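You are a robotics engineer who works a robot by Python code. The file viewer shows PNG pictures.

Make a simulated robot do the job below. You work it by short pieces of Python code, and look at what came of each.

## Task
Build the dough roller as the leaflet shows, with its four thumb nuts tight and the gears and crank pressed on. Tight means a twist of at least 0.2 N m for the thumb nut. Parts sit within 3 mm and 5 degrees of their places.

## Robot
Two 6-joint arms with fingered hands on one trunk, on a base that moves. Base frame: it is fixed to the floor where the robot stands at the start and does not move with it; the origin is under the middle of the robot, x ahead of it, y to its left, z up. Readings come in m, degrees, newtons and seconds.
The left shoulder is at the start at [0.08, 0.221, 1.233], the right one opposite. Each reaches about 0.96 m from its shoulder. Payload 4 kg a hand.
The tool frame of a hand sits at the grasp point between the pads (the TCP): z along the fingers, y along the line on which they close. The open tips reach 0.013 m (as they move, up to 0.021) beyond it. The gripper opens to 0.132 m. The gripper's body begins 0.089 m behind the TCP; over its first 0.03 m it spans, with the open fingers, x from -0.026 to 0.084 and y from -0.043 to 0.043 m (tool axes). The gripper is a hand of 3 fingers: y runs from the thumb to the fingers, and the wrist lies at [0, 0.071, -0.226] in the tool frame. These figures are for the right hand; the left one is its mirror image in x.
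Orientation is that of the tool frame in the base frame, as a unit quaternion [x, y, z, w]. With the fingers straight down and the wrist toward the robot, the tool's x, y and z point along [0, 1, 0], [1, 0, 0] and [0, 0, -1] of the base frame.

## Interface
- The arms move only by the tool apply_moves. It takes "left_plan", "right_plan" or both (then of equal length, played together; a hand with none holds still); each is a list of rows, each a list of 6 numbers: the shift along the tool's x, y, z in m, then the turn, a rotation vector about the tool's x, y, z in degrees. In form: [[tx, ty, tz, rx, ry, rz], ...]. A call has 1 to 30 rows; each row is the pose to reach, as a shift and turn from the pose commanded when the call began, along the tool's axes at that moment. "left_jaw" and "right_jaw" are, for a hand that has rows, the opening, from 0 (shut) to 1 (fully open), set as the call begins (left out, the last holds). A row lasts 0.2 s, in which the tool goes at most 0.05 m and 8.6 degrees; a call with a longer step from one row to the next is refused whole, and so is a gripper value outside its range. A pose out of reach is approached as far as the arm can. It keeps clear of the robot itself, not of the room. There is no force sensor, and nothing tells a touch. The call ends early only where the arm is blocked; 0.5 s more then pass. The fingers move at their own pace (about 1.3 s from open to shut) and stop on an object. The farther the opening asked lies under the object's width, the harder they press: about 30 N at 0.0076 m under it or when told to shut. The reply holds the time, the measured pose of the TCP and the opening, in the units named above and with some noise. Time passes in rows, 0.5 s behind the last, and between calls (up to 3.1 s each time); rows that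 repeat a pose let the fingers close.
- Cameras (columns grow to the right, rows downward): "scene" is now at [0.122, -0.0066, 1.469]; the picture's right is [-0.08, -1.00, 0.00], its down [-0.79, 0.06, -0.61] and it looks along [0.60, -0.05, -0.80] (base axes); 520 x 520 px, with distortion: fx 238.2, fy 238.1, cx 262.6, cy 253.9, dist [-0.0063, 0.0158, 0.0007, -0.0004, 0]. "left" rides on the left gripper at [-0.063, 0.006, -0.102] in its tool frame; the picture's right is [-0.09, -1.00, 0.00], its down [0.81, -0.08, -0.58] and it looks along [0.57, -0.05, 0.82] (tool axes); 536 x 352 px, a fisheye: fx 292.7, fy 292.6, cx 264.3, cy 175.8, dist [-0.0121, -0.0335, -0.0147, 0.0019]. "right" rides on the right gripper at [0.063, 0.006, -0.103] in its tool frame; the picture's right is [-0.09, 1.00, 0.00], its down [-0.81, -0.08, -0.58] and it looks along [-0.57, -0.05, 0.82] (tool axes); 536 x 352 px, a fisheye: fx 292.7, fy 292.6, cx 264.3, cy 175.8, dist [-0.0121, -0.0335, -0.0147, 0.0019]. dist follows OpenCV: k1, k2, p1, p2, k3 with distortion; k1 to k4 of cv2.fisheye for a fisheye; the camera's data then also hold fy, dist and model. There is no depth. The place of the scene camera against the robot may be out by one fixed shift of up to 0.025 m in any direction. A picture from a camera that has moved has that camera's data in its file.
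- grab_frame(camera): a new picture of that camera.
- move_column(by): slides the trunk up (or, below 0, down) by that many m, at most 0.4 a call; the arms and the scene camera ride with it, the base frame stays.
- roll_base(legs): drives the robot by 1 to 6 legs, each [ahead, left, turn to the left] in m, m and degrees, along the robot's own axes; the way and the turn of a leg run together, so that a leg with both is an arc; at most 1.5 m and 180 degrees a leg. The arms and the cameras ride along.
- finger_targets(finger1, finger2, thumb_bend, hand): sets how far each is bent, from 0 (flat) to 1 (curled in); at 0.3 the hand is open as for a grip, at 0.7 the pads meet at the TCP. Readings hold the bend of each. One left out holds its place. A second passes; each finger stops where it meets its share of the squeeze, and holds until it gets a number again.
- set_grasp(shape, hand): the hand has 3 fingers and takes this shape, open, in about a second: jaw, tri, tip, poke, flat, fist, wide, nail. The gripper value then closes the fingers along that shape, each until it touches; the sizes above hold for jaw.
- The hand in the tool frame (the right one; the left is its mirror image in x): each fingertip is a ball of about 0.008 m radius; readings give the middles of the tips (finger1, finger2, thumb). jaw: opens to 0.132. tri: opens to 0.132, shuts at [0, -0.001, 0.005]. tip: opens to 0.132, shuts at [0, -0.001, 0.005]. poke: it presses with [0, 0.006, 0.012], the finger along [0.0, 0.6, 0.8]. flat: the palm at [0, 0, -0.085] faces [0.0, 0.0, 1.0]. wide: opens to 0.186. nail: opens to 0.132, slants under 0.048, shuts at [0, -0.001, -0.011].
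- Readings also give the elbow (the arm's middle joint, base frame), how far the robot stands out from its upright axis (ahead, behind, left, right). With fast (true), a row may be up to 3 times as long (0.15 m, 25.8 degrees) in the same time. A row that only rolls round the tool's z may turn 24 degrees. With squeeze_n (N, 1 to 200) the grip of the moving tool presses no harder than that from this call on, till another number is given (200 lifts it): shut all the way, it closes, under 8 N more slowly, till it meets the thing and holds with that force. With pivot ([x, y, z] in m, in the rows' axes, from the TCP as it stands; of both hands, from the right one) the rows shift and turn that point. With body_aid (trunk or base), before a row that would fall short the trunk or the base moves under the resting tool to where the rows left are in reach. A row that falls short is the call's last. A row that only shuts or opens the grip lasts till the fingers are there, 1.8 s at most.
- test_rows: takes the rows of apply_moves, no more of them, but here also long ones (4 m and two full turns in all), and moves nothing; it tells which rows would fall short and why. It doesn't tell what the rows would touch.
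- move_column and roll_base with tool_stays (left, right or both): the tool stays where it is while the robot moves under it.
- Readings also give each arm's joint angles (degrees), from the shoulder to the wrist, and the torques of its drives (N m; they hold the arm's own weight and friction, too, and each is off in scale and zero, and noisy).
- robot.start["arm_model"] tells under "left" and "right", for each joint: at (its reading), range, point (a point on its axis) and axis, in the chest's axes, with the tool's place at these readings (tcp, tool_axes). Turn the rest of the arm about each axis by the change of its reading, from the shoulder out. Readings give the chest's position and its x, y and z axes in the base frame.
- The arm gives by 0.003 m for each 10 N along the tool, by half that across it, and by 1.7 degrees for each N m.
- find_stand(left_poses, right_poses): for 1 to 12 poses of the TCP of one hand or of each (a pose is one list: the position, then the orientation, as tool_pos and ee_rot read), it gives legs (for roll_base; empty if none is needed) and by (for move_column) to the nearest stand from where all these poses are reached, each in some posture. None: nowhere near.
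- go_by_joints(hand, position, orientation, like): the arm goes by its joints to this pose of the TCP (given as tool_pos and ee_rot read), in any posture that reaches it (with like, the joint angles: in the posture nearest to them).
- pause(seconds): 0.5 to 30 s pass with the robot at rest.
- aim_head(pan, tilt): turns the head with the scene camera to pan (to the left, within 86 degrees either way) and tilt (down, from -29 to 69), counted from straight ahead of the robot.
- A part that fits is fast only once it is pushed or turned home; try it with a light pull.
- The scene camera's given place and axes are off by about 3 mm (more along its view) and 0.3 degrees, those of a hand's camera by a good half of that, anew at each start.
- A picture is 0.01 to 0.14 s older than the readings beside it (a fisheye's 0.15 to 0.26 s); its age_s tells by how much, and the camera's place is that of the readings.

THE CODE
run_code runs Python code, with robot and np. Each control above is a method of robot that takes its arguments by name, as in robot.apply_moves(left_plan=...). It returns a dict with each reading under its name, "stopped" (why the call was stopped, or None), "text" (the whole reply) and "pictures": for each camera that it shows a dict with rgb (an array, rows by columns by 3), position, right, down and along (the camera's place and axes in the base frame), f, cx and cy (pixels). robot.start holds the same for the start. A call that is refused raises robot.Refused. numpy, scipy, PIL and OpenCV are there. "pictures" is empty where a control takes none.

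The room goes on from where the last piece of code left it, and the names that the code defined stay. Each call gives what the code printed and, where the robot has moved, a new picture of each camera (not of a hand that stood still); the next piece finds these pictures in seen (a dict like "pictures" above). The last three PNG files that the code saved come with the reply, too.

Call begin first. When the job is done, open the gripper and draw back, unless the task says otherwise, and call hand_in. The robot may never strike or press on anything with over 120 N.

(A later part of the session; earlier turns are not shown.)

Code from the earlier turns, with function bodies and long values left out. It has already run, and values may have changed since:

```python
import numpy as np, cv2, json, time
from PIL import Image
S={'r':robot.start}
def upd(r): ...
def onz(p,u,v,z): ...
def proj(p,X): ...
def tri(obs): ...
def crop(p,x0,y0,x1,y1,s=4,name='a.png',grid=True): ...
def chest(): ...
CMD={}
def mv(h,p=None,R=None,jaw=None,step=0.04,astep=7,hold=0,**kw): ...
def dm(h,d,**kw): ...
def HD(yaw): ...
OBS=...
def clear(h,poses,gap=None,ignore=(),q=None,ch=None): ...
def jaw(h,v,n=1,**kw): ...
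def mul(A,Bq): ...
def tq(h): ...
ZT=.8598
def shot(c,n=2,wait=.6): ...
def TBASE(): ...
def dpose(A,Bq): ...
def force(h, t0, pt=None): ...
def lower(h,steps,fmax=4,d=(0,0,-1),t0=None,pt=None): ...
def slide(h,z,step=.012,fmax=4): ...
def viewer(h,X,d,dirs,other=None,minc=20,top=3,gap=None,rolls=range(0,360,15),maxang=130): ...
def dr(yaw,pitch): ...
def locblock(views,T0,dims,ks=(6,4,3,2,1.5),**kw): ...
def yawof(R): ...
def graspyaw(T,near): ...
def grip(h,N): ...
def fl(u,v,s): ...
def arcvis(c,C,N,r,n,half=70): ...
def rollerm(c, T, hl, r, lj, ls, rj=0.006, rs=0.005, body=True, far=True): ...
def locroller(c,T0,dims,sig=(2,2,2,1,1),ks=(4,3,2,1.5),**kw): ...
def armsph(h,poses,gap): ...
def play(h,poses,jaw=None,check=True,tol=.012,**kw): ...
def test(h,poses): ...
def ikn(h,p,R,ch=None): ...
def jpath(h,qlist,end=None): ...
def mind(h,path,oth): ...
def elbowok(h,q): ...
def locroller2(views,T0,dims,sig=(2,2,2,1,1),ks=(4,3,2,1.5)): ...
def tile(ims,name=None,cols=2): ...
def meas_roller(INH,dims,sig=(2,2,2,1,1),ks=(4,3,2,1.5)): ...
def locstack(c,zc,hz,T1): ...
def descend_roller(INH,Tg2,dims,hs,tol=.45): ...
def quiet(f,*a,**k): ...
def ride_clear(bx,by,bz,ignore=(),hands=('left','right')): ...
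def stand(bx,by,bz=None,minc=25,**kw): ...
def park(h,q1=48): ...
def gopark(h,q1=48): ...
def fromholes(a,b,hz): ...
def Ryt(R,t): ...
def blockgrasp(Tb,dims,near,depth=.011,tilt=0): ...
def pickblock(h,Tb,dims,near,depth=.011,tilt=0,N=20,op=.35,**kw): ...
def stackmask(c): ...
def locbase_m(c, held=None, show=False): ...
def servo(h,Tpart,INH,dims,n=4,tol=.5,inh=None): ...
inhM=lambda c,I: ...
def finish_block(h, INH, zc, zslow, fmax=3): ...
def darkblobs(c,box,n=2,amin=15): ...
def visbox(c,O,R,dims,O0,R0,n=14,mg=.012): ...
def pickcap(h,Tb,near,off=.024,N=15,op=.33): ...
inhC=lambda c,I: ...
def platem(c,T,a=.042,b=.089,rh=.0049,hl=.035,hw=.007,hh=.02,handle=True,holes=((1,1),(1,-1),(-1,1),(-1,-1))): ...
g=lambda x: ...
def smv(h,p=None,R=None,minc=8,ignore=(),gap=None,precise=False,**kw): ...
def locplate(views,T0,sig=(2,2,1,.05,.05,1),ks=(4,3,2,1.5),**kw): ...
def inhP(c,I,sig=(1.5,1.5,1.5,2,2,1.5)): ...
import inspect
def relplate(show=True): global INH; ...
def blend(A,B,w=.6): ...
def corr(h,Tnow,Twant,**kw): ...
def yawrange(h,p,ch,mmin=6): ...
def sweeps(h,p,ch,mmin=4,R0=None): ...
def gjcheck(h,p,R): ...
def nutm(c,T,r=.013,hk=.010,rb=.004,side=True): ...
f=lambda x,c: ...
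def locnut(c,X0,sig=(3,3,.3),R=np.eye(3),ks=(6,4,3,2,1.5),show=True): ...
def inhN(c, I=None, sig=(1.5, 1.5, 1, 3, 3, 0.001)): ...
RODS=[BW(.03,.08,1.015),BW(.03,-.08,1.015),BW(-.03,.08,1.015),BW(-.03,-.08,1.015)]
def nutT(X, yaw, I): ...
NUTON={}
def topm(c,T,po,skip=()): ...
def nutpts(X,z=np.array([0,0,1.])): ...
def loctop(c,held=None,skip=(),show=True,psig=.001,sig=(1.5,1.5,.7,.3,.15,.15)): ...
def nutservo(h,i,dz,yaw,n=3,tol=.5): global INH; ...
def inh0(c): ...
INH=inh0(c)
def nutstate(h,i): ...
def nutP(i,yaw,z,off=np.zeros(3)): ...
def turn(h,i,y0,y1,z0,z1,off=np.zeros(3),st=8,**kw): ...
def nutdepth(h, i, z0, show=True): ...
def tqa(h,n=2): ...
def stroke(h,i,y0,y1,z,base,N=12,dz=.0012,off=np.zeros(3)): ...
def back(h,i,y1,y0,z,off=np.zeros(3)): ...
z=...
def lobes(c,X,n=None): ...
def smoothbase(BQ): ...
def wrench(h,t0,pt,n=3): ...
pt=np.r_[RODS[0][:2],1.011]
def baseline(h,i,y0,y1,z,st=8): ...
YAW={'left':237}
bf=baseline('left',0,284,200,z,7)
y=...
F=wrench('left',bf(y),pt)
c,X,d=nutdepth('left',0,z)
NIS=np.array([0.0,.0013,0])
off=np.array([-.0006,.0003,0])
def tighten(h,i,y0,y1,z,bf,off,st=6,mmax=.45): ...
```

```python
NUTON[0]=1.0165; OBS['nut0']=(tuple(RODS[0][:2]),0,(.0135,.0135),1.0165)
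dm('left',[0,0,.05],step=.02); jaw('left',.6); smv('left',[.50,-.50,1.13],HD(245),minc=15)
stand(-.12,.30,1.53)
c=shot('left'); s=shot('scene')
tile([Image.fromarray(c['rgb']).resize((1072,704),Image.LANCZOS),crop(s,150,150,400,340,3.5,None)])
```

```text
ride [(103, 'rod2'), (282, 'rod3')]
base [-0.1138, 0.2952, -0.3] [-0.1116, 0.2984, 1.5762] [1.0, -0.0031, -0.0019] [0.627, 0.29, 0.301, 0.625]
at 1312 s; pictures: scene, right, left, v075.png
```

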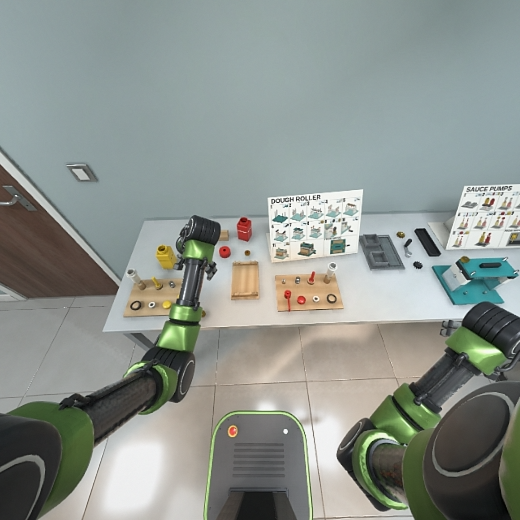

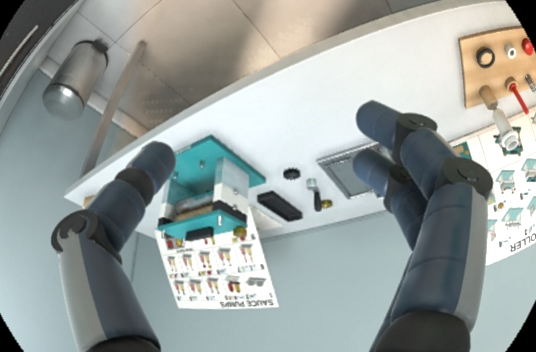

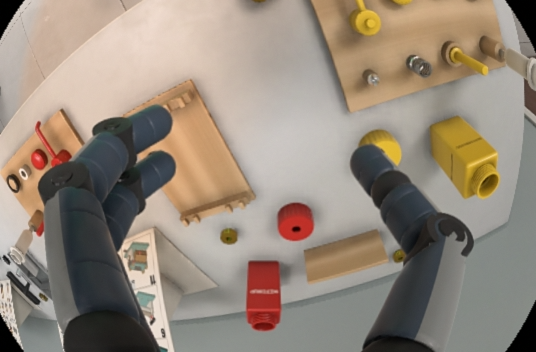

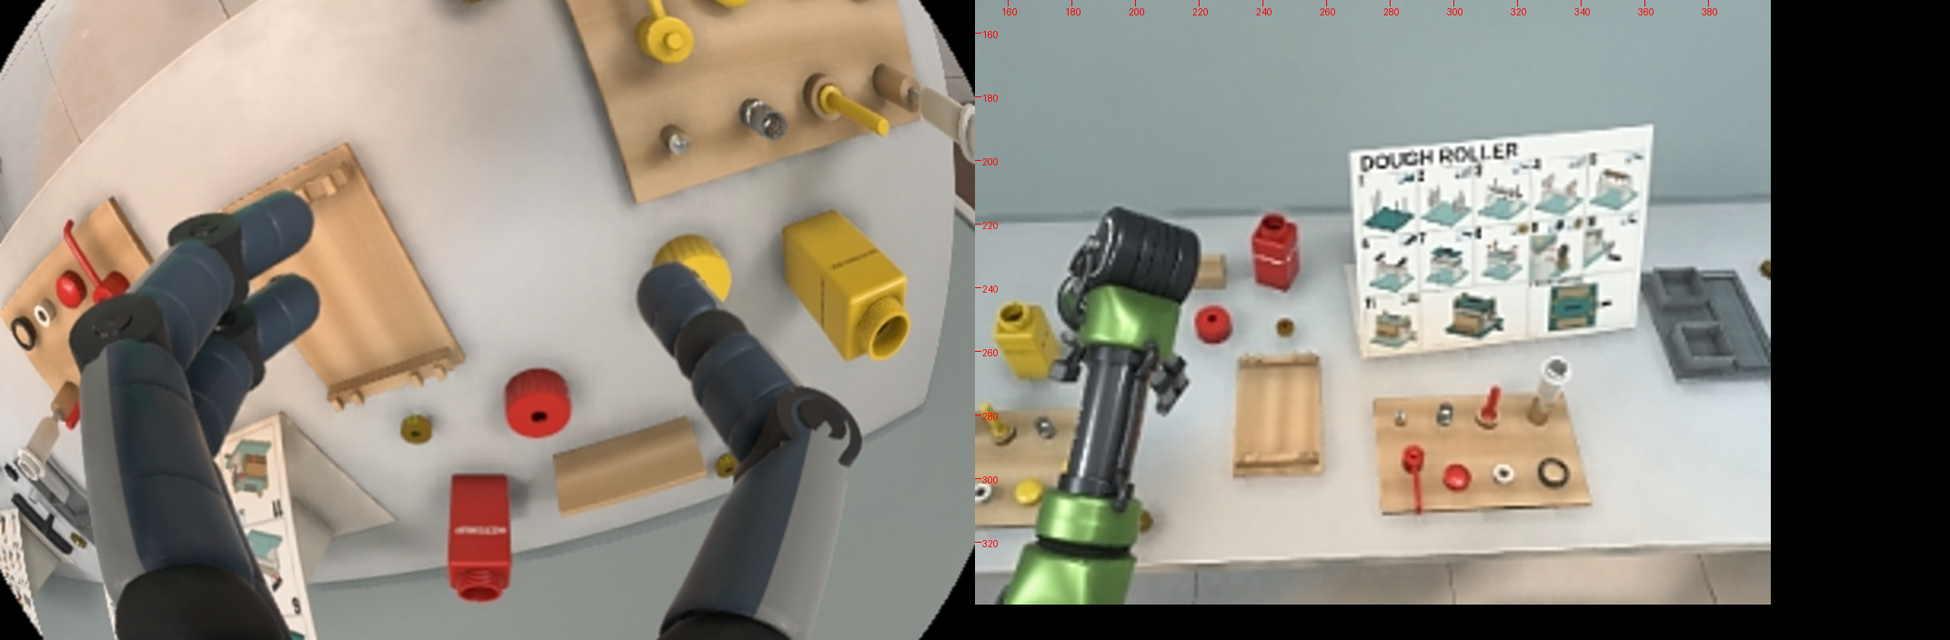

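```python
def findnut(c,X0,rad=.035):
    im=c['rgb'].astype(float); r,g,b=im[...,0],im[...,1],im[...,2]
    m=((b<.55*g)&(g<r*1.02)&(g>.6*r)&(r>35)).astype(np.uint8)
    n,lab,st_,cen=cv2.connectedComponentsWithStats(m); best=None
    for k in range(1,n):
        if st_[k,4]<100: continue
        X=onz(c,cen[k,0],cen[k,1],ZT+.0125); d=np.linalg.norm(X[:2]-X0[:2])
        if d<rad and (best is None or d<best[0]): best=(d,X)
    return np.r_[best[1][:2],ZT+.016]
def hovernut(h,X0,yaw,dz=.07,ignore=(),minc=12):
    R=HD(yaw); jaw(h,.34)
    smv(h,np.r_[X0[:2],max(CMD[h][0][2],ZT+.016+dz)],R,minc=minc,ignore=ignore); smv(h,np.r_[X0[:2],ZT+.016+dz],R,minc=minc,ignore=ignore)
    c=shot(h); X=findnut(c,np.array(X0)); X=locnut(c,X); print(X); return X
def picknut(h,X,yaw,N=12):
    global INH
    R=HD(yaw); NN=np.array([-.0004,.0018,0])
    p=X-R@NN; p[2]=ZT+.016; print(clear(h,[(p,R)]))
    mv(h,p+[0,0,.02],R,step=.015)
    c=shot(h); X=locnut(c,X,show=False); CMD[h]=c['T']; p=X-R@NN; p[2]=ZT+.0162
    mv(h,p+[0,0,.004],R,step=.008); assert lower(h,[.002,.002],fmax=3)
    c=shot(h); X=locnut(c,X,show=False); e=c['T'][1].T@(X-c['T'][0]); print('nut in tool',np.round(e*1000,1)); assert np.linalg.norm(e-NN)<.003
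    grip(h,N); dm(h,[0,0,.03],step=.008); c=shot(h); INH=inh0(c); return c
X=hovernut('left',np.array([.41,.55,0]),245); tile([locnut.im])
```

```text
Traceback (most recent call last):
  File "code158", line 23, in <module>
    X=hovernut('left',np.array([.41,.55,0]),245); tile([locnut.im])
  File "code158", line 12, in hovernut
    smv(h,np.r_[X0[:2],max(CMD[h][0][2],ZT+.016+dz)],R,minc=minc,ignore=ignore); smv(h,np.r_[X0[:2],ZT+.016+dz],R,minc=minc,ignore=ignore)
                                                                                 ~~~^^^^^^^^^^^^^^^^^^^^^^^^^^^^^^^^^^^^^^^^^^^^^^^^^^^^^^
  File "code118", line 6, in smv
    if c[0][0]<minc: raise Exception('too close %s'%c)
                     ^^^^^^^^^^^^^^^^^^^^^^^^^^^^^^^^^
Exception: too close [(7, 'boardY'), (73, 'table'), (132, 'cradle')]
at 1315 s; pictures: scene, left
```

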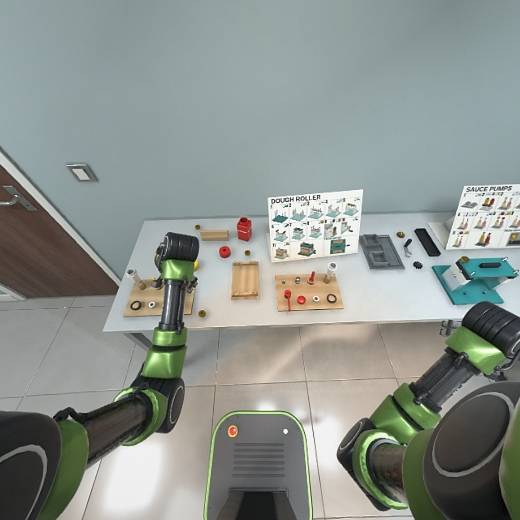

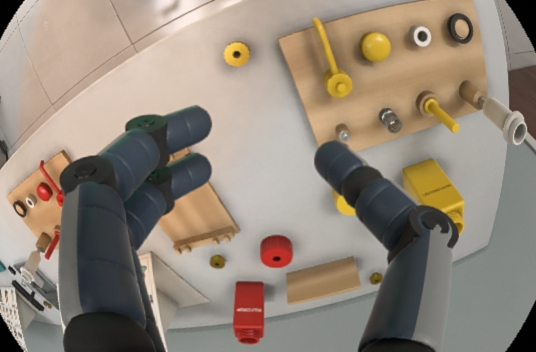

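```python
print(onz(seen['left'],236,54,ZT+.016), onz(seen['left'],279,39,ZT+.012), onz(seen['left'],316,20,ZT+.03))
X0=onz(seen['left'],236,54,ZT+.016)
X=hovernut('left',X0,205); print(clear('left',[(X,HD(205))])); tile([locnut.im])
```

```text
[0.399  0.5237 0.8758] [0.3997 0.5714 0.8718] [0.389  0.6127 0.8898]
fit [-0.0952  0.4266  0.0716] 
 sd [0.0868 0.1086 0.2788] med px 0.14 n 79/80
[0.4008 0.524  0.8759]
[(3, 'table'), (28, 'boardY'), (115, 'cradle')]
at 1319 s; pictures: scene, left, v076.png
```

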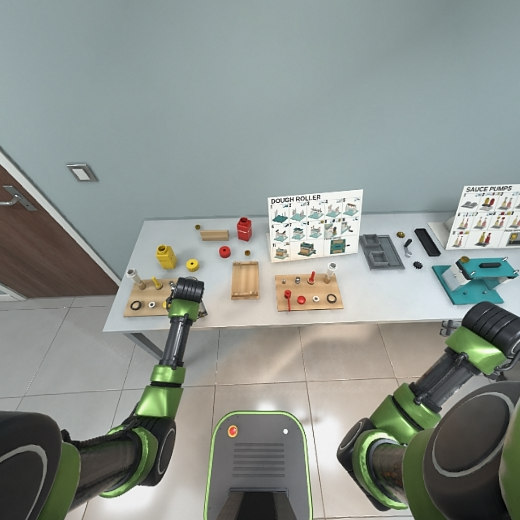

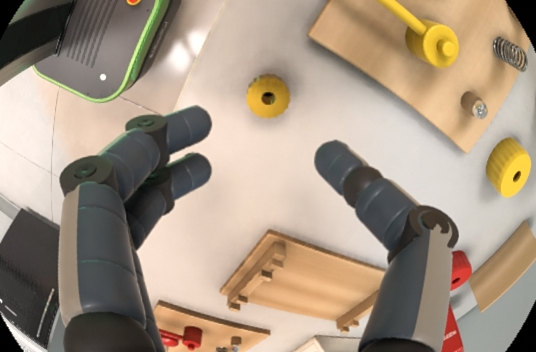

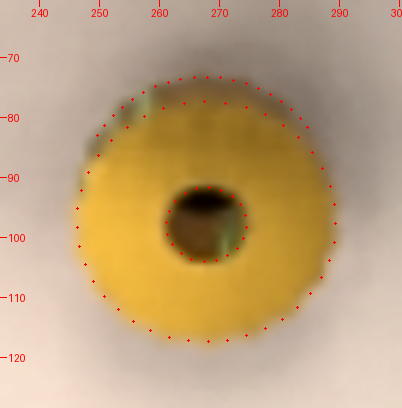

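```python
c=picknut('left',X,205); im=inhN.im
smv('left',[.44,.50,1.09],HD(245),minc=15)
stand(-.09,-.715,1.578); print([sweeps('left',r+[0,0,.005],chest(),mmin=5)[:2] for r in RODS])
smv('left',*nutT(RODS[3]+[0,0,.016+.06],265,INH),minc=10)
smv('left',*nutT(RODS[3]+[0,0,.016+.025],265,INH),minc=10)
c=shot('left'); INH=inh0(c); Tt=loctop(c,nutpts(mul(c['T'],INH)[0]),psig=.4); print(dpose(Tt,c['T']), (mul(Tt,INH)[0]-RODS[3])*1000)
tile([loctop.im,inhN.im])
```

```text
[(3, 'table'), (27, 'boardY'), (114, 'cradle')]
z 0.8780 err [-1.3  0.8  0.7] F [ 0.3 -0.2  0.2] [0.11 0.01 0.12]
z 0.8760 err [-0.4 -0.4  0.2] F [0.2 0.1 0.3] [-0.04  0.06 -0.03]
nut in tool [0.4 0.5 0.2]
gap 0.0202 [[-0.0115, 0.0161, 0.0049], [0.0117, 0.0176, 0.0048], [0.0004, -0.0184, 0.0028]]
fit [ 1.7072 -0.761   0.1053  1.0868 -1.5139 -0.    ] 
 sd [0.106  0.1368 0.2568 0.7418 1.0342 0.001 ] med px 0.22 n 59/80
nut in hand [ 0.71  1.17 -0.61] axis deg [0.4 1.8]
ride [(114, 'rod2'), (286, 'rod2')]
base [-0.0853, -0.7237, 0.1] [-0.0889, -0.7217, 1.5759] [1.0, 0.0019, -0.0017] [0.591, 0.29, 0.304, 0.623]
[[(135, 190, -1), (135, 30, -1)], [(95, 175, -1), (95, 55, -1)], [(95, 190, -1), (95, 70, -1)], [(105, 175, -1), (105, 45, -1)]]
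fit [ 1.5929  1.6779  0.1393  1.0731  0.5033 -0.    ] 
 sd [0.1692 0.0911 0.2671 1.2382 0.7695 0.001 ] med px 0.24 n 56/80
nut in hand [ 0.73  0.59 -0.69] axis deg [0.6 1. ]
fit [ 0.1783  0.3253 -0.4552  0.0444 -0.0669  0.0905 -0.2184  0.4694  0.0916] 
 sd [0.1948 0.088  0.2111 0.1282 0.1174 0.1298 0.2003 0.1836 0.1365] med px 0.24 n 130/175
(array([-0.33, -0.37,  0.33]), array([ 0.07, -0.09, -0.04])) [ 2.9371  2.7332 42.2223]
at 1340 s; pictures: scene, right, left, v077.png
```

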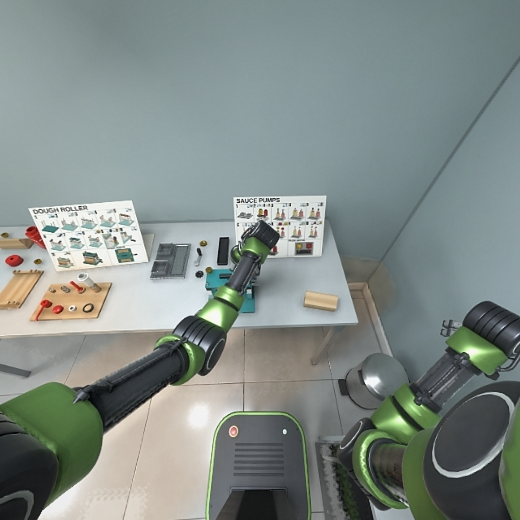

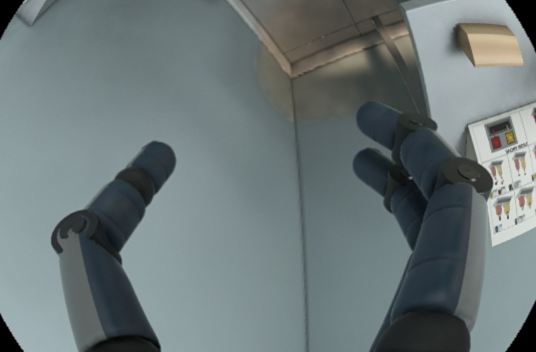

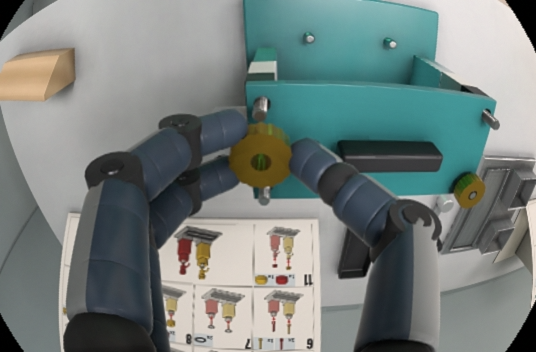

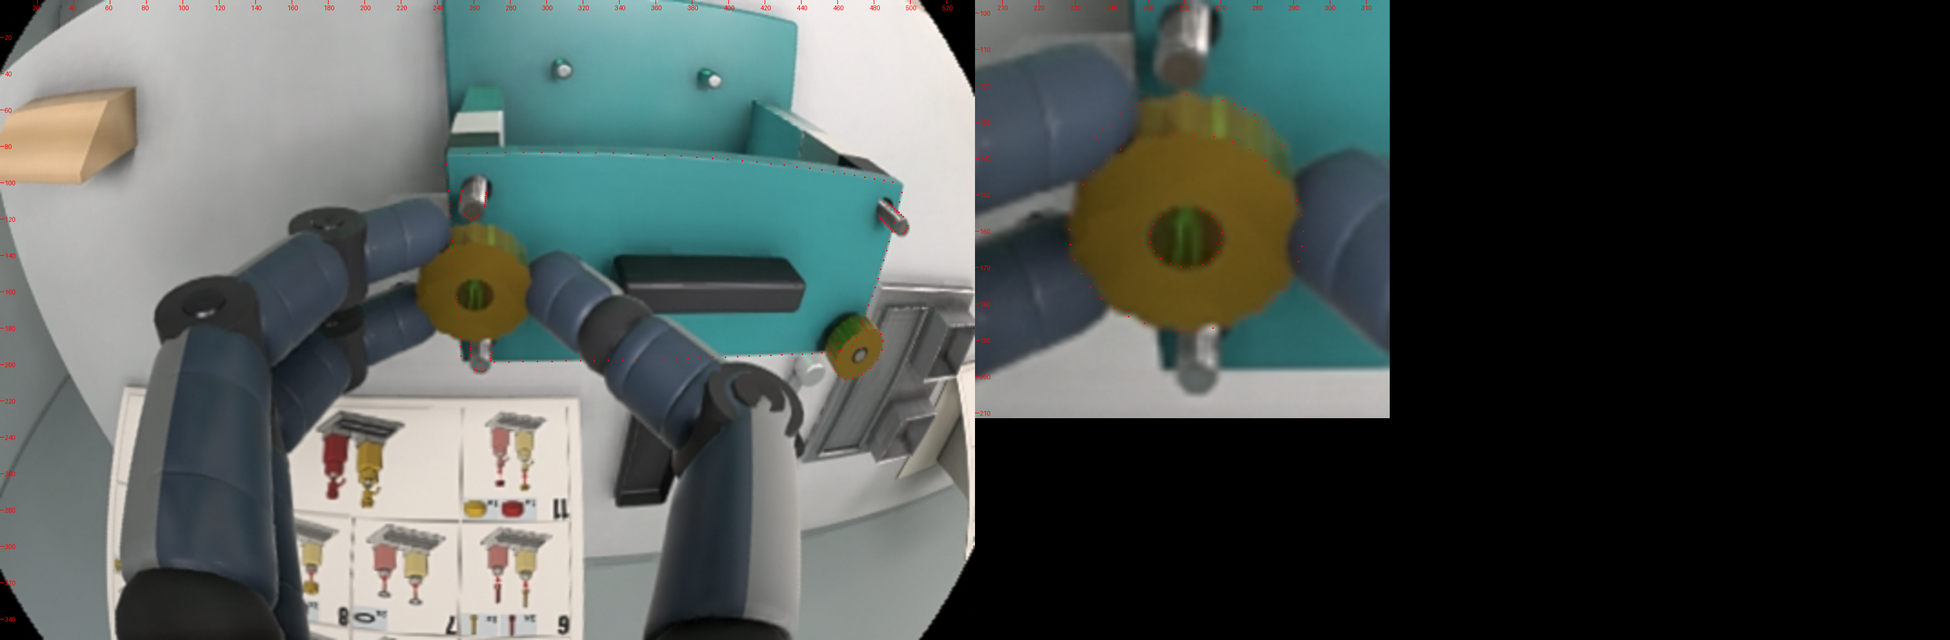

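```python
def setnut(h,i,yaw,Tt):
    global INH
    CMD[h]=Tt; X=RODS[i]+[0,0,.016+.004]; es=[]
    mv(h,*nutT(X,yaw,INH),step=.012)
    for k in range(2):
        c=shot(h); INH=quiet(inh0,c); Tt=loctop(c,nutpts(mul(c['T'],INH)[0]),show=False,psig=.25)
        N=mul(Tt,INH); e=(N[0]-N[1][:,2]*.016-(X-[0,0,.016])); print('foot off',np.round(e*1000,2),'tilt',np.round(np.degrees(N[1][:2,2]),1))
        g=.6 if k==0 else .4
        CMD[h]=(CMD[h][0]+g*(Tt[0]-CMD[h][0]),CMD[h][1]); mv(h,*nutT(X-[0,0,.002*k],yaw,INH),step=.004)
    t0=tq(h)
    ok=lower(h,[.0015]*4+[.002]*2+[.001]*7,fmax=3,t0=t0)
    return nutstate(h,i)
print([ (y,clear('left',[nutP(3,y,1.0168)],.032,ignore=('rod3','top','stackR'))[0]) for y in range(180,275,10)])
c,I,Tt=setnut('left',3,270,Tt); tile([inhN.im])
```

```text
[(180, (10, 'rod1')), (190, (11, 'rod1')), (200, (14, 'rod1')), (210, (16, 'roller2')), (220, (12, 'handle')), (230, (7, 'handle')), (240, (4, 'handle')), (250, (3, 'handle')), (260, (8, 'handle')), (270, (14, 'handle'))]
nut in hand [ 0.73  0.16 -0.69] axis deg [-1.1 -0.2]
foot off [-1.14 -0.68 -0.57] tilt [-1.4  1.2]
nut in hand [ 0.72  0.93 -0.67] axis deg [0.4 1.1]
foot off [-0.59 -0.9   0.62] tilt [ 1.7 -1.1]
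z 1.0308 err [-0.7 -2.3 -1.3] F [-0.7 -1.   0.7] [ 0.14 -0.15  0.02]
z 1.0293 err [-0.6 -0.3 -0.3] F [-0.6  0.   0. ] [ 0.02 -0.13 -0.04]
z 1.0278 err [-0.4 -0.5  0.3] F [-0.9  0.4  0.2] [ 0.07 -0.14 -0.05]
z 1.0263 err [-0.9 -0.5 -0.5] F [0.  0.3 1.1] [ 0.04 -0.08  0.  ]
z 1.0243 err [-0.7 -1.9 -1.2] F [-0.6  0.5  0.3] [ 0.11 -0.17 -0.04]
z 1.0223 err [-0.3 -1.2 -0.1] F [-0.8  0.6  0.2] [ 0.09 -0.16 -0.05]
z 1.0213 err [-1.  -1.9 -0.5] F [0.5 0.6 0.6] [ 0.02 -0.04 -0.01]
z 1.0203 err [-0.8 -0.   0.1] F [-0.2  0.5  0. ] [ 0.08 -0.16 -0.04]
z 1.0193 err [-1.  -0.1 -0.6] F [0.8 2.5 0.8] [-0.03  0.01  0.01]
z 1.0183 err [-1.1 -0.3  0.2] F [1.5 2.1 1.2] [ 0.03 -0.03  0.02]
z 1.0173 err [-1.1 -0.3  0.9] F [1.  3.1 2.7] [-0.06 -0.08  0.  ]
z 1.0163 err [-0.7 -1.3  1.8] F [-0.6  2.9  4. ] [ 0.07 -0.14 -0.03]
contact
fit [ 1.9504  2.3728  0.2238  1.796  -0.6237  0.    ] 
 sd [0.172  0.0846 0.2731 1.2647 0.7915 0.001 ] med px 0.29 n 52/80
nut in hand [ 1.26  0.03 -0.76] axis deg [-0.6  1.8]
nut top - rod top (mm) [0.25 0.26 4.38] tilt [-0.8 -0.9] tool-CMD [-0.29 -0.63  2.31]
at 1351 s; pictures: scene, left, v078.png
```

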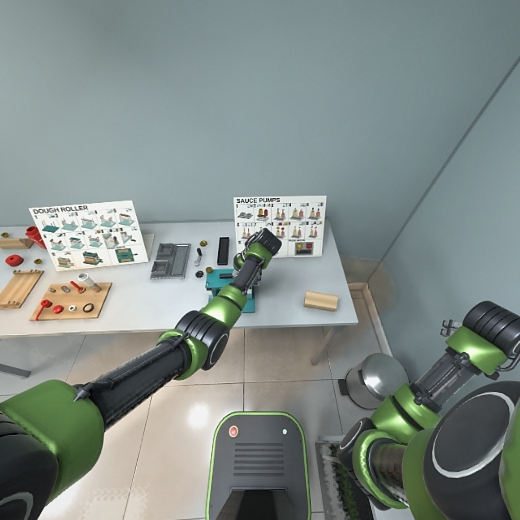

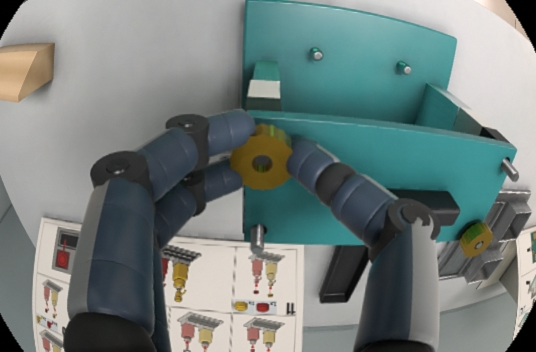

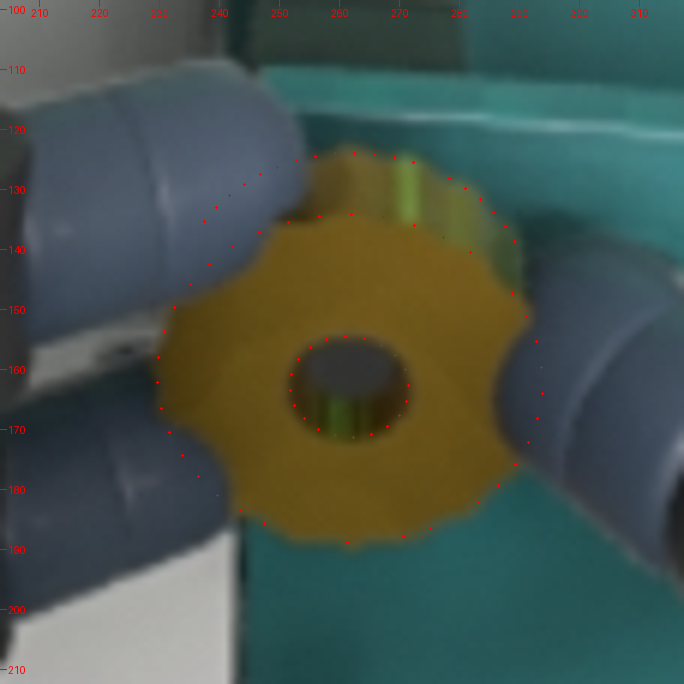

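```python
def back(h,i,y1,y0,z,off=np.zeros(3)):
    jaw(h,.24); turn(h,i,y1,y0,z,z,off); YAW[h]=y0
def firststroke(h,i,y0,y1,I):
    global NIS
    z=CMD[h][0][2]; NIS=np.r_[I[0][:2],0]
    turn(h,i,y0,y1,z,z-.0003); dm(h,[0,0,.003]); jaw(h,.24); YAW[h]=y1; NIS=np.array([0,.0013,0])
def rundown(h,i,y0,y1,nmax=16):
    z=1.0195; bf=baseline(h,i,y0-3,y1,z-.001,8); offs=[]; 
    c,X,d=nutdepth(h,i,z); offs.append(X-RODS[i]); turn(h,i,y1,y0,z,z); YAW[h]=y0; ims=[]
    for k in range(nmax):
        c,X,d=nutdepth(h,i,z,False); offs.append(X-RODS[i]); off=np.r_[np.mean(offs,0)[:2],0]
        z=max(1.0172,1.0167+d*1e-3); 
        F=stroke(h,i,y0,y1,z+.0003,bf(y1),N=20,dz=.0007,off=off); print('   depth before',d)
        back(h,i,y1,y0,z,off)
        if F[5]>.13 and d<.8: break
    c,X,d=nutdepth(h,i,z); return bf,off
firststroke('left',3,270,180,I)
bf,off=rundown('left',3,270,180); print(off); tile([nutdepth.im])
```

```text
resid [0.168 0.183 0.017 0.14  0.033 0.02  0.007]
nut top [-0.36 -0.06  4.55] depth 3.3 in tool [-1.8  1.  -1. ]
gap 0.0196 F [ 1.9  4.9 -3.8] M [-0.23  0.13 -0.1 ] err [ 1.4  0.3 -0.7] [0.32 0.16 0.16]
   depth before 3.1
gap 0.0194 F [-2.7  6.7 -0.7] M [-0.24  0.07 -0.19] err [-0.7  0.3 -1.5] [0.32 0.32 0.  ]
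   depth before 3.0
gap 0.0189 F [-1.8  7.1 -1. ] M [-0.17 -0.04 -0.11] err [-0.8  2.  -1.6] [ 0.32 -0.   -0.08]
   depth before 2.7
gap 0.0196 F [-0.9  5.9 -0.2] M [-0.03  0.05 -0.04] err [-1.   1.8 -0.9] [0.49 0.32 0.24]
   depth before 2.3
gap 0.0203 F [ 1.8  5.9 -0.8] M [-0.02  0.04 -0.03] err [ 0.6  2.2 -1.3] [ 0.16 -0.    0.32]
   depth before 1.8
gap 0.0193 F [ 1.1  6.7 -1.1] M [-0.08 -0.04 -0.08] err [-0.3  0.7 -1.4] [ 0.16 -0.    0.  ]
   depth before 1.8
gap 0.0216 F [-0.4  5.2 -0.4] M [-0.02  0.04 -0.03] err [-1.3  0.2  0. ] [0.08 0.24 0.16]
   depth before 1.3
gap 0.0187 F [-1.7  6.  -0.7] M [-0.05  0.07 -0.06] err [-0.6  2.9 -0.3] [ 0.32 -0.    0.  ]
   depth before 0.9
gap 0.0216 F [-4.1  4.7 -2.5] M [-0.02  0.04 -0.05] err [-1.9  1.   0.1] [ 0.08  0.24 -0.08]
   depth before 0.7
gap 0.0206 F [-5.   5.6  0.1] M [-0.11 -0.09 -0.09] err [-1.5  1.9 -2.6] [0.24 0.24 0.08]
   depth before 0.3
gap 0.0203 F [-4.5  4.8 -0.1] M [-0.02  0.04  0.04] err [-1.8  1.6 -1. ] [ 0.08 -0.08  0.  ]
   depth before 0.3
gap 0.0223 F [-3.1 -2.3 -0.7] M [-0.03  0.01  0.2 ] err [-1.3 -1.6 -0.8] [0.   0.16 0.73]
   depth before 0.0
nut top [-0.77 -0.37  1.78] depth -0.1 in tool [ 0.5 -0.5  0.2]
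[-0.0006 -0.0004  0.    ]
at 1485 s; pictures: scene, left, v079.png
```

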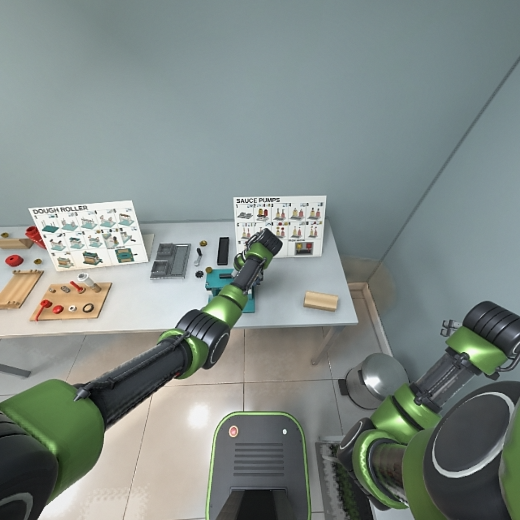

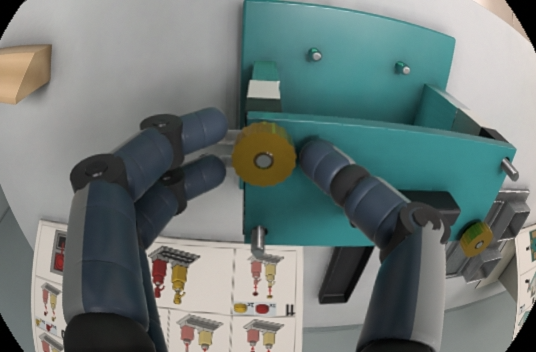

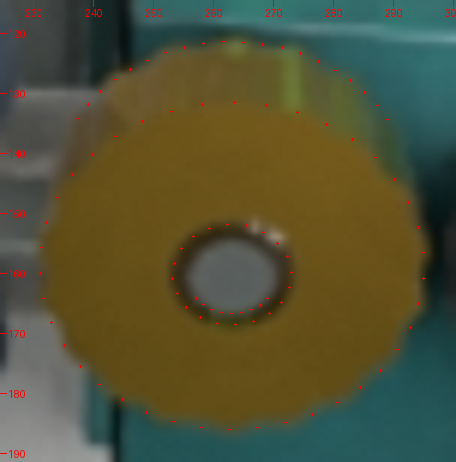

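```python
exec(inspect.getsource(tighten).replace("jaw(h,.26)","jaw(h,.24)"))
z=1.0172
tot,Ms=tighten('left',3,266,188,z,bf,off,mmax=.38)
```

```text
before 4.48 in tool [-0.5 -0.6  0.3]
260 [-3.5  0.3 -3.3] Mz 0.20 nut +3.0 = 3.0 in tool [ 0.6 -0.2 -0.6] yaw lag 0.35
254 [-4.5 -0.6 -3.5] Mz 0.13 nut +6.3 = 9.3 in tool [ 0.5 -0.1 -0.6] yaw lag 0.5
248 [-3.  -0.1 -3.2] Mz 0.21 nut +5.0 = 14.3 in tool [ 0.5 -0.1 -0.7] yaw lag 0.69
242 [-3.4  1.5 -3.3] Mz 0.23 nut +6.2 = 20.5 in tool [ 0.6 -0.2 -0.4] yaw lag 0.42
236 [-3.9  1.7 -3.4] Mz 0.24 nut +4.5 = 25.0 in tool [ 0.2 -0.2 -0.8] yaw lag 0.71
230 [ 1.3 -2.4 -4.5] Mz 0.07 nut +-1.6 = 23.4 in tool [-1.3 -0.5 -0.3] yaw lag 0.2
224 [ 1.7 -3.2 -4.2] Mz 0.22 nut +0.6 = 24.0 in tool [-1.2 -0.7 -0.1] yaw lag 0.2
218 [-1.  -2.5 -4.2] Mz 0.13 nut +0.2 = 24.2 in tool [-1.5 -0.5  0.1] yaw lag 0.47
212 [-0.1 -1.8 -3.6] Mz 0.31 nut +4.5 = 28.6 in tool [-1.8 -0.5 -0.1] yaw lag 0.65
206 [-1.4  0.2 -4. ] Mz 0.11 nut +4.8 = 33.4 in tool [-1.3 -0.6  0.9] yaw lag 0.62
200 [-0.8 -2.4 -3.6] Mz 0.34 nut +4.4 = 37.7 in tool [-0.8 -0.7  0.6] yaw lag 0.5
194 [-1.5  1.  -3.7] Mz 0.31 nut +3.3 = 41.1 in tool [-0.6 -0.6  0.5] yaw lag 0.83
188 [-0.3 -0.9 -3.3] Mz 0.26 nut +3.2 = 44.3 in tool [-1.  -0.6  0.6] yaw lag 0.47
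at 1509 s; pictures: scene, left
```

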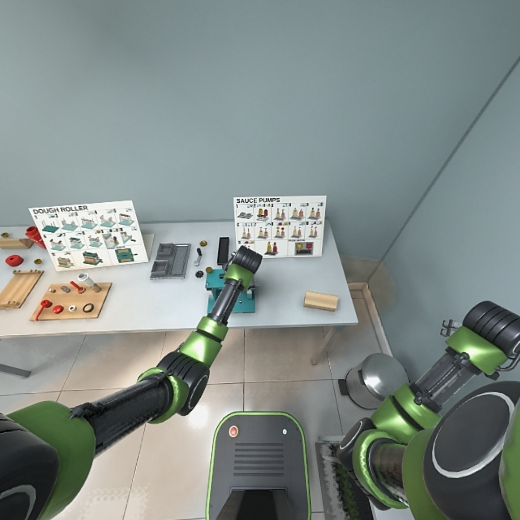

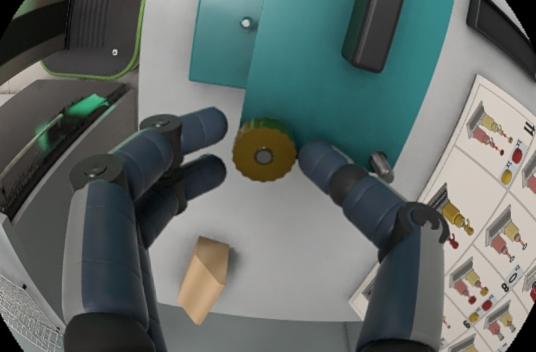

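```python
def centre(h,i,ys,z,off):
    es=[]
    for y in ys:
        turn(h,i,YAW[h],y,z,z,off); YAW[h]=y; c,X,d=nutdepth(h,i,z,False); e=c['T'][1].T@(X-c['T'][0])-NIS; e[2]=0; es.append(c['T'][1]@e)
    print(np.round(np.array(es)*1000,1)); return off+np.r_[np.mean(es,0)[:2],0]
off=centre('left',3,[200,225,245,262],z,off); print(off)
tot,Ms=tighten('left',3,268,196,z,bf,off,mmax=.38)
```

```text
[[ 1.4  1.5 -0. ]
 [ 0.9  2.1 -0. ]
 [ 0.6  1.7  0. ]
 [ 0.4  1.9 -0. ]]
[0.0002 0.0014 0.    ]
before 1.09 in tool [-0.3  1.9  0.1]
262 [-0.1  2.3 -2.4] Mz 0.13 nut +0.1 = 0.1 in tool [-0.1  2.1 -0.3] yaw lag 0.41
256 [-0.2  2.8 -0.7] Mz 0.24 nut +0.3 = 0.4 in tool [ 0.1  2.2 -0.3] yaw lag 0.69
250 [-0.4  2.9 -1.4] Mz 0.32 nut +2.1 = 2.5 in tool [ 0.2  2.3 -0.3] yaw lag 0.48
244 [ 0.5  2.5 -1.6] Mz 0.38 nut +5.0 = 7.5 in tool [ 0.2  2.2 -0.4] yaw lag 0.44
238 [ 0.5  2.7 -1.1] Mz 0.38 nut +4.6 = 12.1 in tool [ 0.1  2.2 -0.6] yaw lag 0.94
232 [ 2.6  2.7 -1.4] Mz 0.42 nut +6.4 = 18.5 in tool [ 0.5  2.  -0.1] yaw lag 0.7
at 1528 s; pictures: scene, left
```

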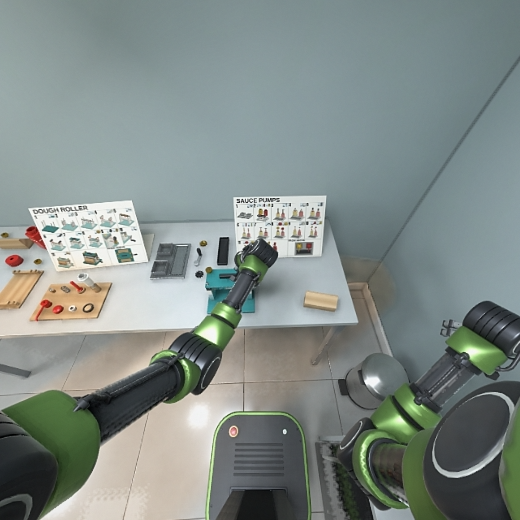

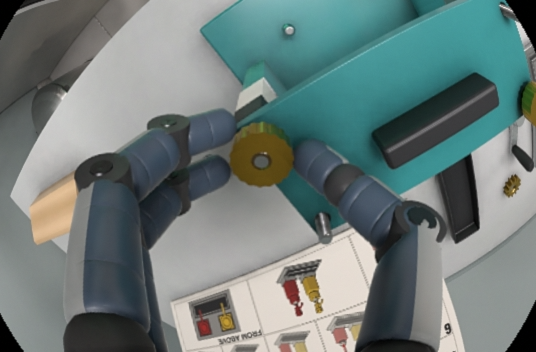

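```python
NUTON[3]=1.0165; OBS['nut3']=(tuple(RODS[3][:2]),0,(.0135,.0135),1.0165)
dm('left',[0,0,.05],step=.02); smv('left',[.42,-.52,1.13],HD(235),minc=15)
stand(.10,.15,1.52)
c=shot('left'); X0=onz(c,*proj(c,np.array([[.72,.37,.876]]))[0],.876)
for y in range(195,290,15): print(y,clear('left',[(np.array([.72,.355,.876]),HD(y))],.045),ikn('left',np.array([.72,.355,.876]),HD(y))[1])
tile([Image.fromarray(c['rgb']).resize((1072,704),Image.LANCZOS)])
```

```text
ride [(122, 'pumpR'), (143, 'rod2')]
base [0.1082, 0.1714, -1.4] [0.108, 0.1661, 1.5743] [0.9998, -0.0222, -0.0014] [0.556, 0.29, 0.302, 0.625]
195 [(3, 'table'), (6, 'botR'), (16, 'cradle')] 20.551337448899204
210 [(3, 'table'), (12, 'botR'), (17, 'cradle')] 40.581945704351966
225 [(3, 'table'), (20, 'cradle'), (21, 'botR')] 51.89139128454474
240 [(3, 'table'), (20, 'leaf00'), (25, 'capR')] 43.25566236013256
255 [(3, 'table'), (20, 'capR'), (22, 'leaf00')] 34.87747322021903
270 [(3, 'table'), (15, 'leaf00'), (18, 'capR')] 27.388210982314547
285 [(0, 'leaf00'), (3, 'table'), (20, 'capR')] 21.35560230646817
at 1538 s; pictures: scene, right, left, v080.png
```

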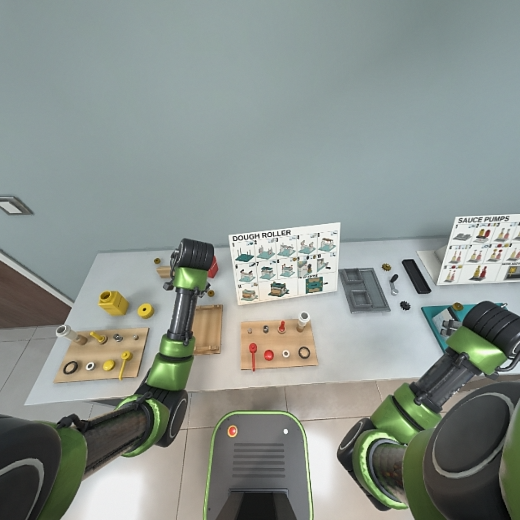

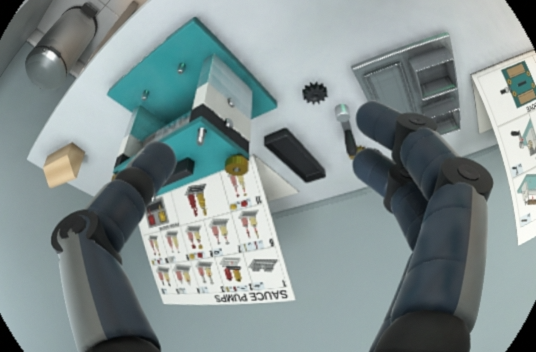

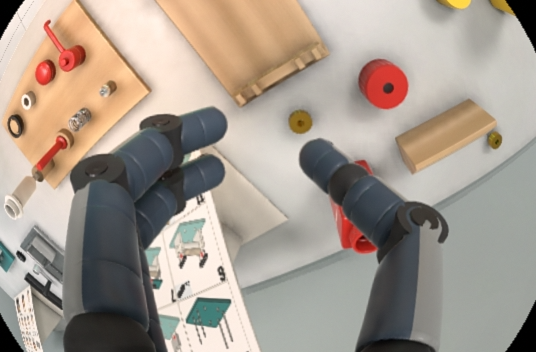

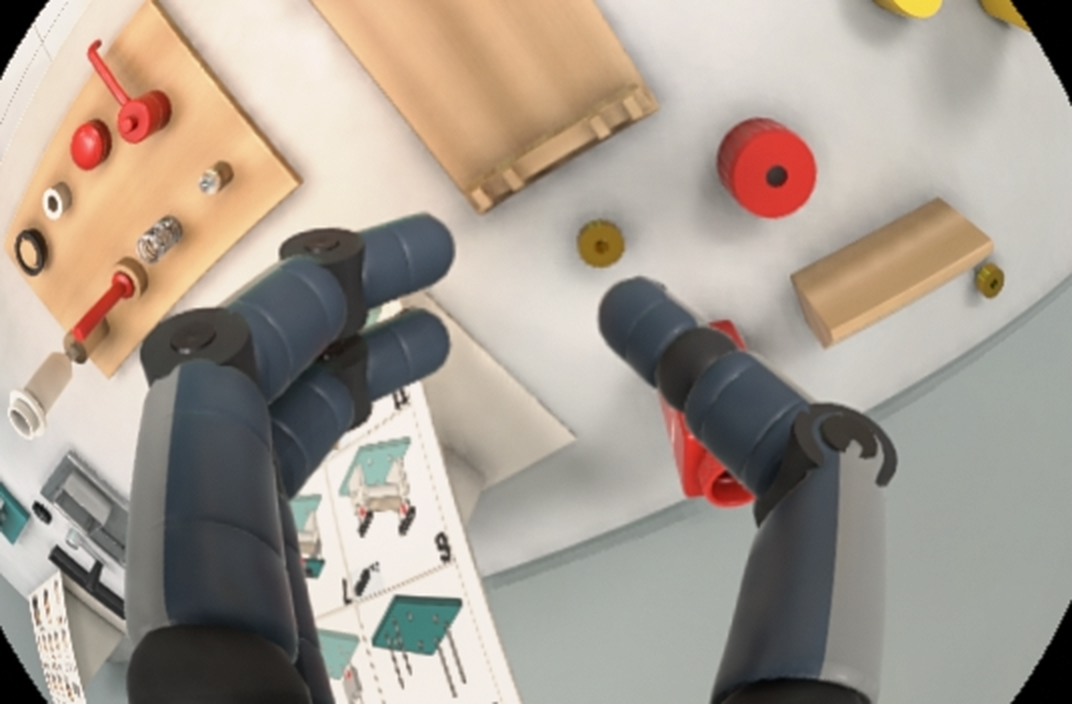

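```python
X0=onz(c,300.5,122.5,ZT+.016); print(X0, 'far nut',onz(c,495.5,141,ZT+.016),'ramp',[onz(c,u/2,v/2,ZT).round(3) for u,v in ((792,276),(938,198))])
OBS['rack']=((.645,.36),2,(.012,.058),.895)
X=hovernut('left',X0,238); print(clear('left',[(X,HD(238))],ignore=('table',))); tile([locnut.im])
```

```text
[0.7079 0.3558 0.8758] far nut [0.8791 0.6208 0.8758] ramp [array([0.798, 0.457, 0.86 ]), array([0.796, 0.587, 0.86 ])]
fit [-0.5135  0.2357  0.0448] 
 sd [0.1179 0.0912 0.2806] med px 0.20 n 77/80
[0.7087 0.3554 0.8758]
[(3, 'rack'), (15, 'cradle'), (23, 'leaf00')]
at 1542 s; pictures: scene, left, v081.png
```

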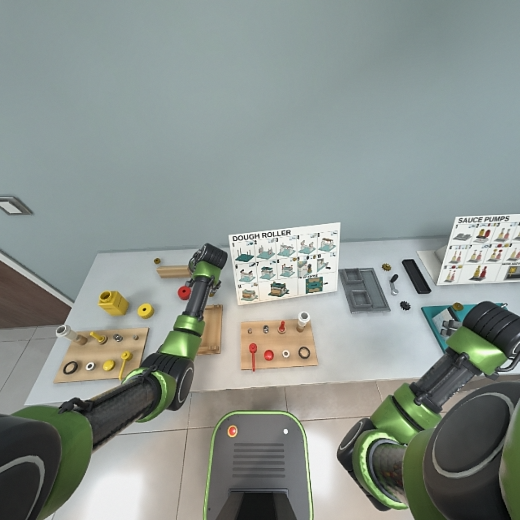

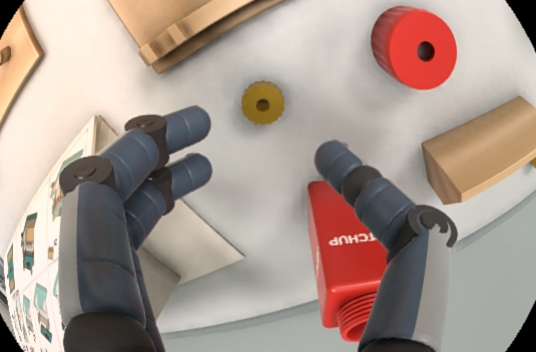

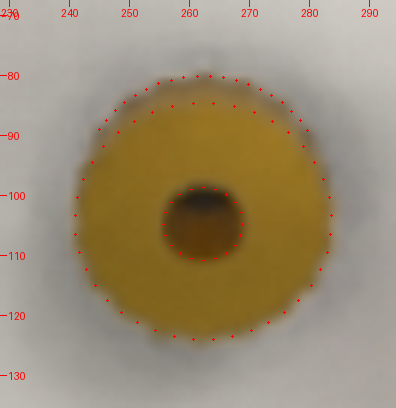

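```python
c2=shot('left'); print(tri([(c,241,106),(c2,158,73)]), onz(c2,145,55,ZT+.03))
for y in (245,252,260): print(y,clear('left',[(X,HD(y))],ignore=('table',)))
smv('left',None,HD(255),minc=12); c=picknut('left',X,255); tile([inhN.im])
```

```text
(array([0.6577, 0.3062, 0.8697]), [array([-0.2,  0.5]), array([ 0.5, -0.9])]) [0.6436 0.3139 0.8898]
245 [(7, 'rack'), (18, 'cradle'), (19, 'leaf00')]
252 [(12, 'rack'), (18, 'leaf00'), (20, 'capR')]
260 [(19, 'capR'), (19, 'rack'), (20, 'leaf00')]
[(3, 'table'), (15, 'rack'), (18, 'capR')]
z 0.8780 err [ 1.7  0.5 -1. ] F [-0.2 -0.6  0. ] [ 0.09 -0.04 -0.02]
z 0.8760 err [ 0.9  0.3 -0.2] F [-0.  0. -0.] [-0.02  0.   -0.01]
nut in tool [-2.1  1.6 -1. ]
gap 0.018 [[-0.012, 0.0188, 0.0059], [0.0121, 0.0163, 0.0048], [0.0001, -0.017, 0.0034]]
fit [-1.1785  0.1954  0.1852  1.3765 -1.32   -0.    ] 
 sd [0.1522 0.0939 0.2644 1.2816 0.8128 0.001 ] med px 0.36 n 59/80
nut in hand [-1.89  2.51 -0.68] axis deg [-0.9  1.7]
at 1552 s; pictures: scene, left, v082.png
```

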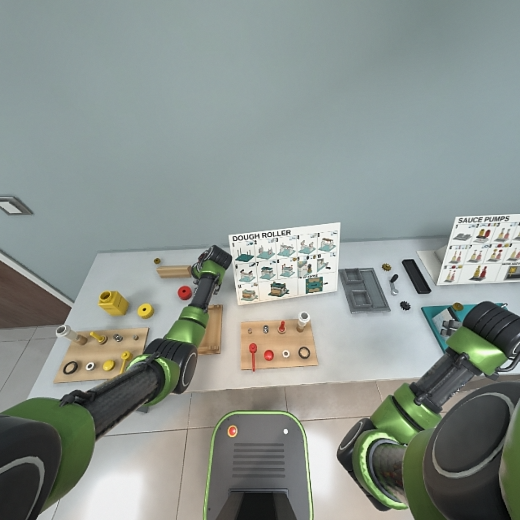

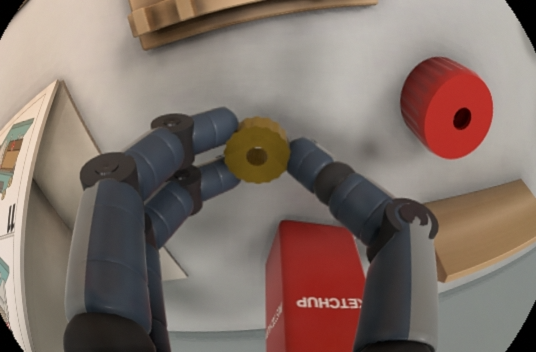

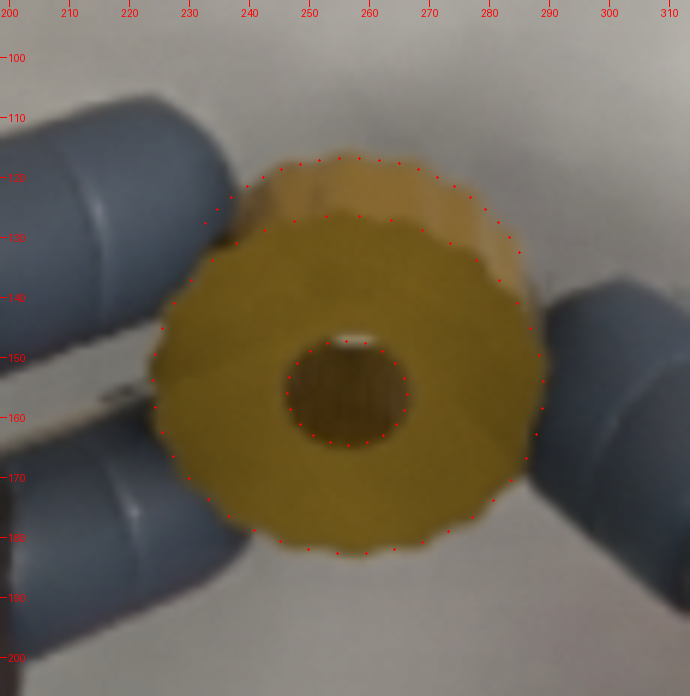

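```python
smv('left',CMD['left'][0]+[0,0,.06],minc=12); smv('left',[.64,.38,1.08],HD(240),minc=12)
stand(-.04,-.715,1.578); print([sweeps('left',r+[0,0,.005],chest(),mmin=5)[:2] for r in RODS])
def overrod(h,i,yaw):
    global INH
    smv(h,*nutT(RODS[i]+[0,0,.016+.06],yaw,INH),minc=10)
    smv(h,*nutT(RODS[i]+[0,0,.016+.025],yaw,INH),minc=10)
    c=shot(h); INH=inh0(c); Tt=loctop(c,nutpts(mul(c['T'],INH)[0]),psig=.4); print(dpose(Tt,c['T']), (mul(Tt,INH)[0]-RODS[i])*1000)
    tile([loctop.im,inhN.im]); return Tt
Tt=overrod('left',1,268)
print([ (y,clear('left',[nutP(1,y,1.0172)],.032,ignore=('rod1','top','stackR'))[0]) for y in range(180,275,10)])
```

```text
ride [(109, 'rod2'), (152, 'rod2')]
base [-0.0265, -0.716, 0.1] [-0.0278, -0.721, 1.5769] [1.0, 0.0036, -0.0013] [0.568, 0.29, 0.297, 0.626]
[[(95, 190, -1), (95, 70, -1)], [(105, 175, -1), (105, 45, -1)], [(85, 190, -1), (85, 80, -1)], [(90, 170, -1), (90, 55, -1)]]
fit [-0.7568  0.6833  0.1584  0.8501 -1.5453  0.    ] 
 sd [0.1544 0.0881 0.27   1.2142 0.7546 0.001 ] med px 0.31 n 58/80
nut in hand [-1.48  1.75 -0.67] axis deg [-1.5  0.9]
fit [-0.7756 -0.0778 -0.5191  0.0304  0.0071  0.0411 -0.3623  0.5318  0.0086] 
 sd [0.1126 0.0945 0.2151 0.0691 0.1333 0.1407 0.1457 0.138  0.1142] med px 0.16 n 109/170
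(array([0.69, 0.07, 0.55]), array([-0.01, -0.04, -0.03])) [ 1.0125  0.5221 42.2512]
[(180, (5, 'nut3')), (190, (4, 'nut3')), (200, (3, 'nut3')), (210, (4, 'nut3')), (220, (5, 'nut3')), (230, (9, 'nut3')), (240, (13, 'nut3')), (250, (16, 'roller2')), (260, (16, 'roller2')), (270, (16, 'roller2'))]
at 1564 s; pictures: scene, right, left, v083.png
```

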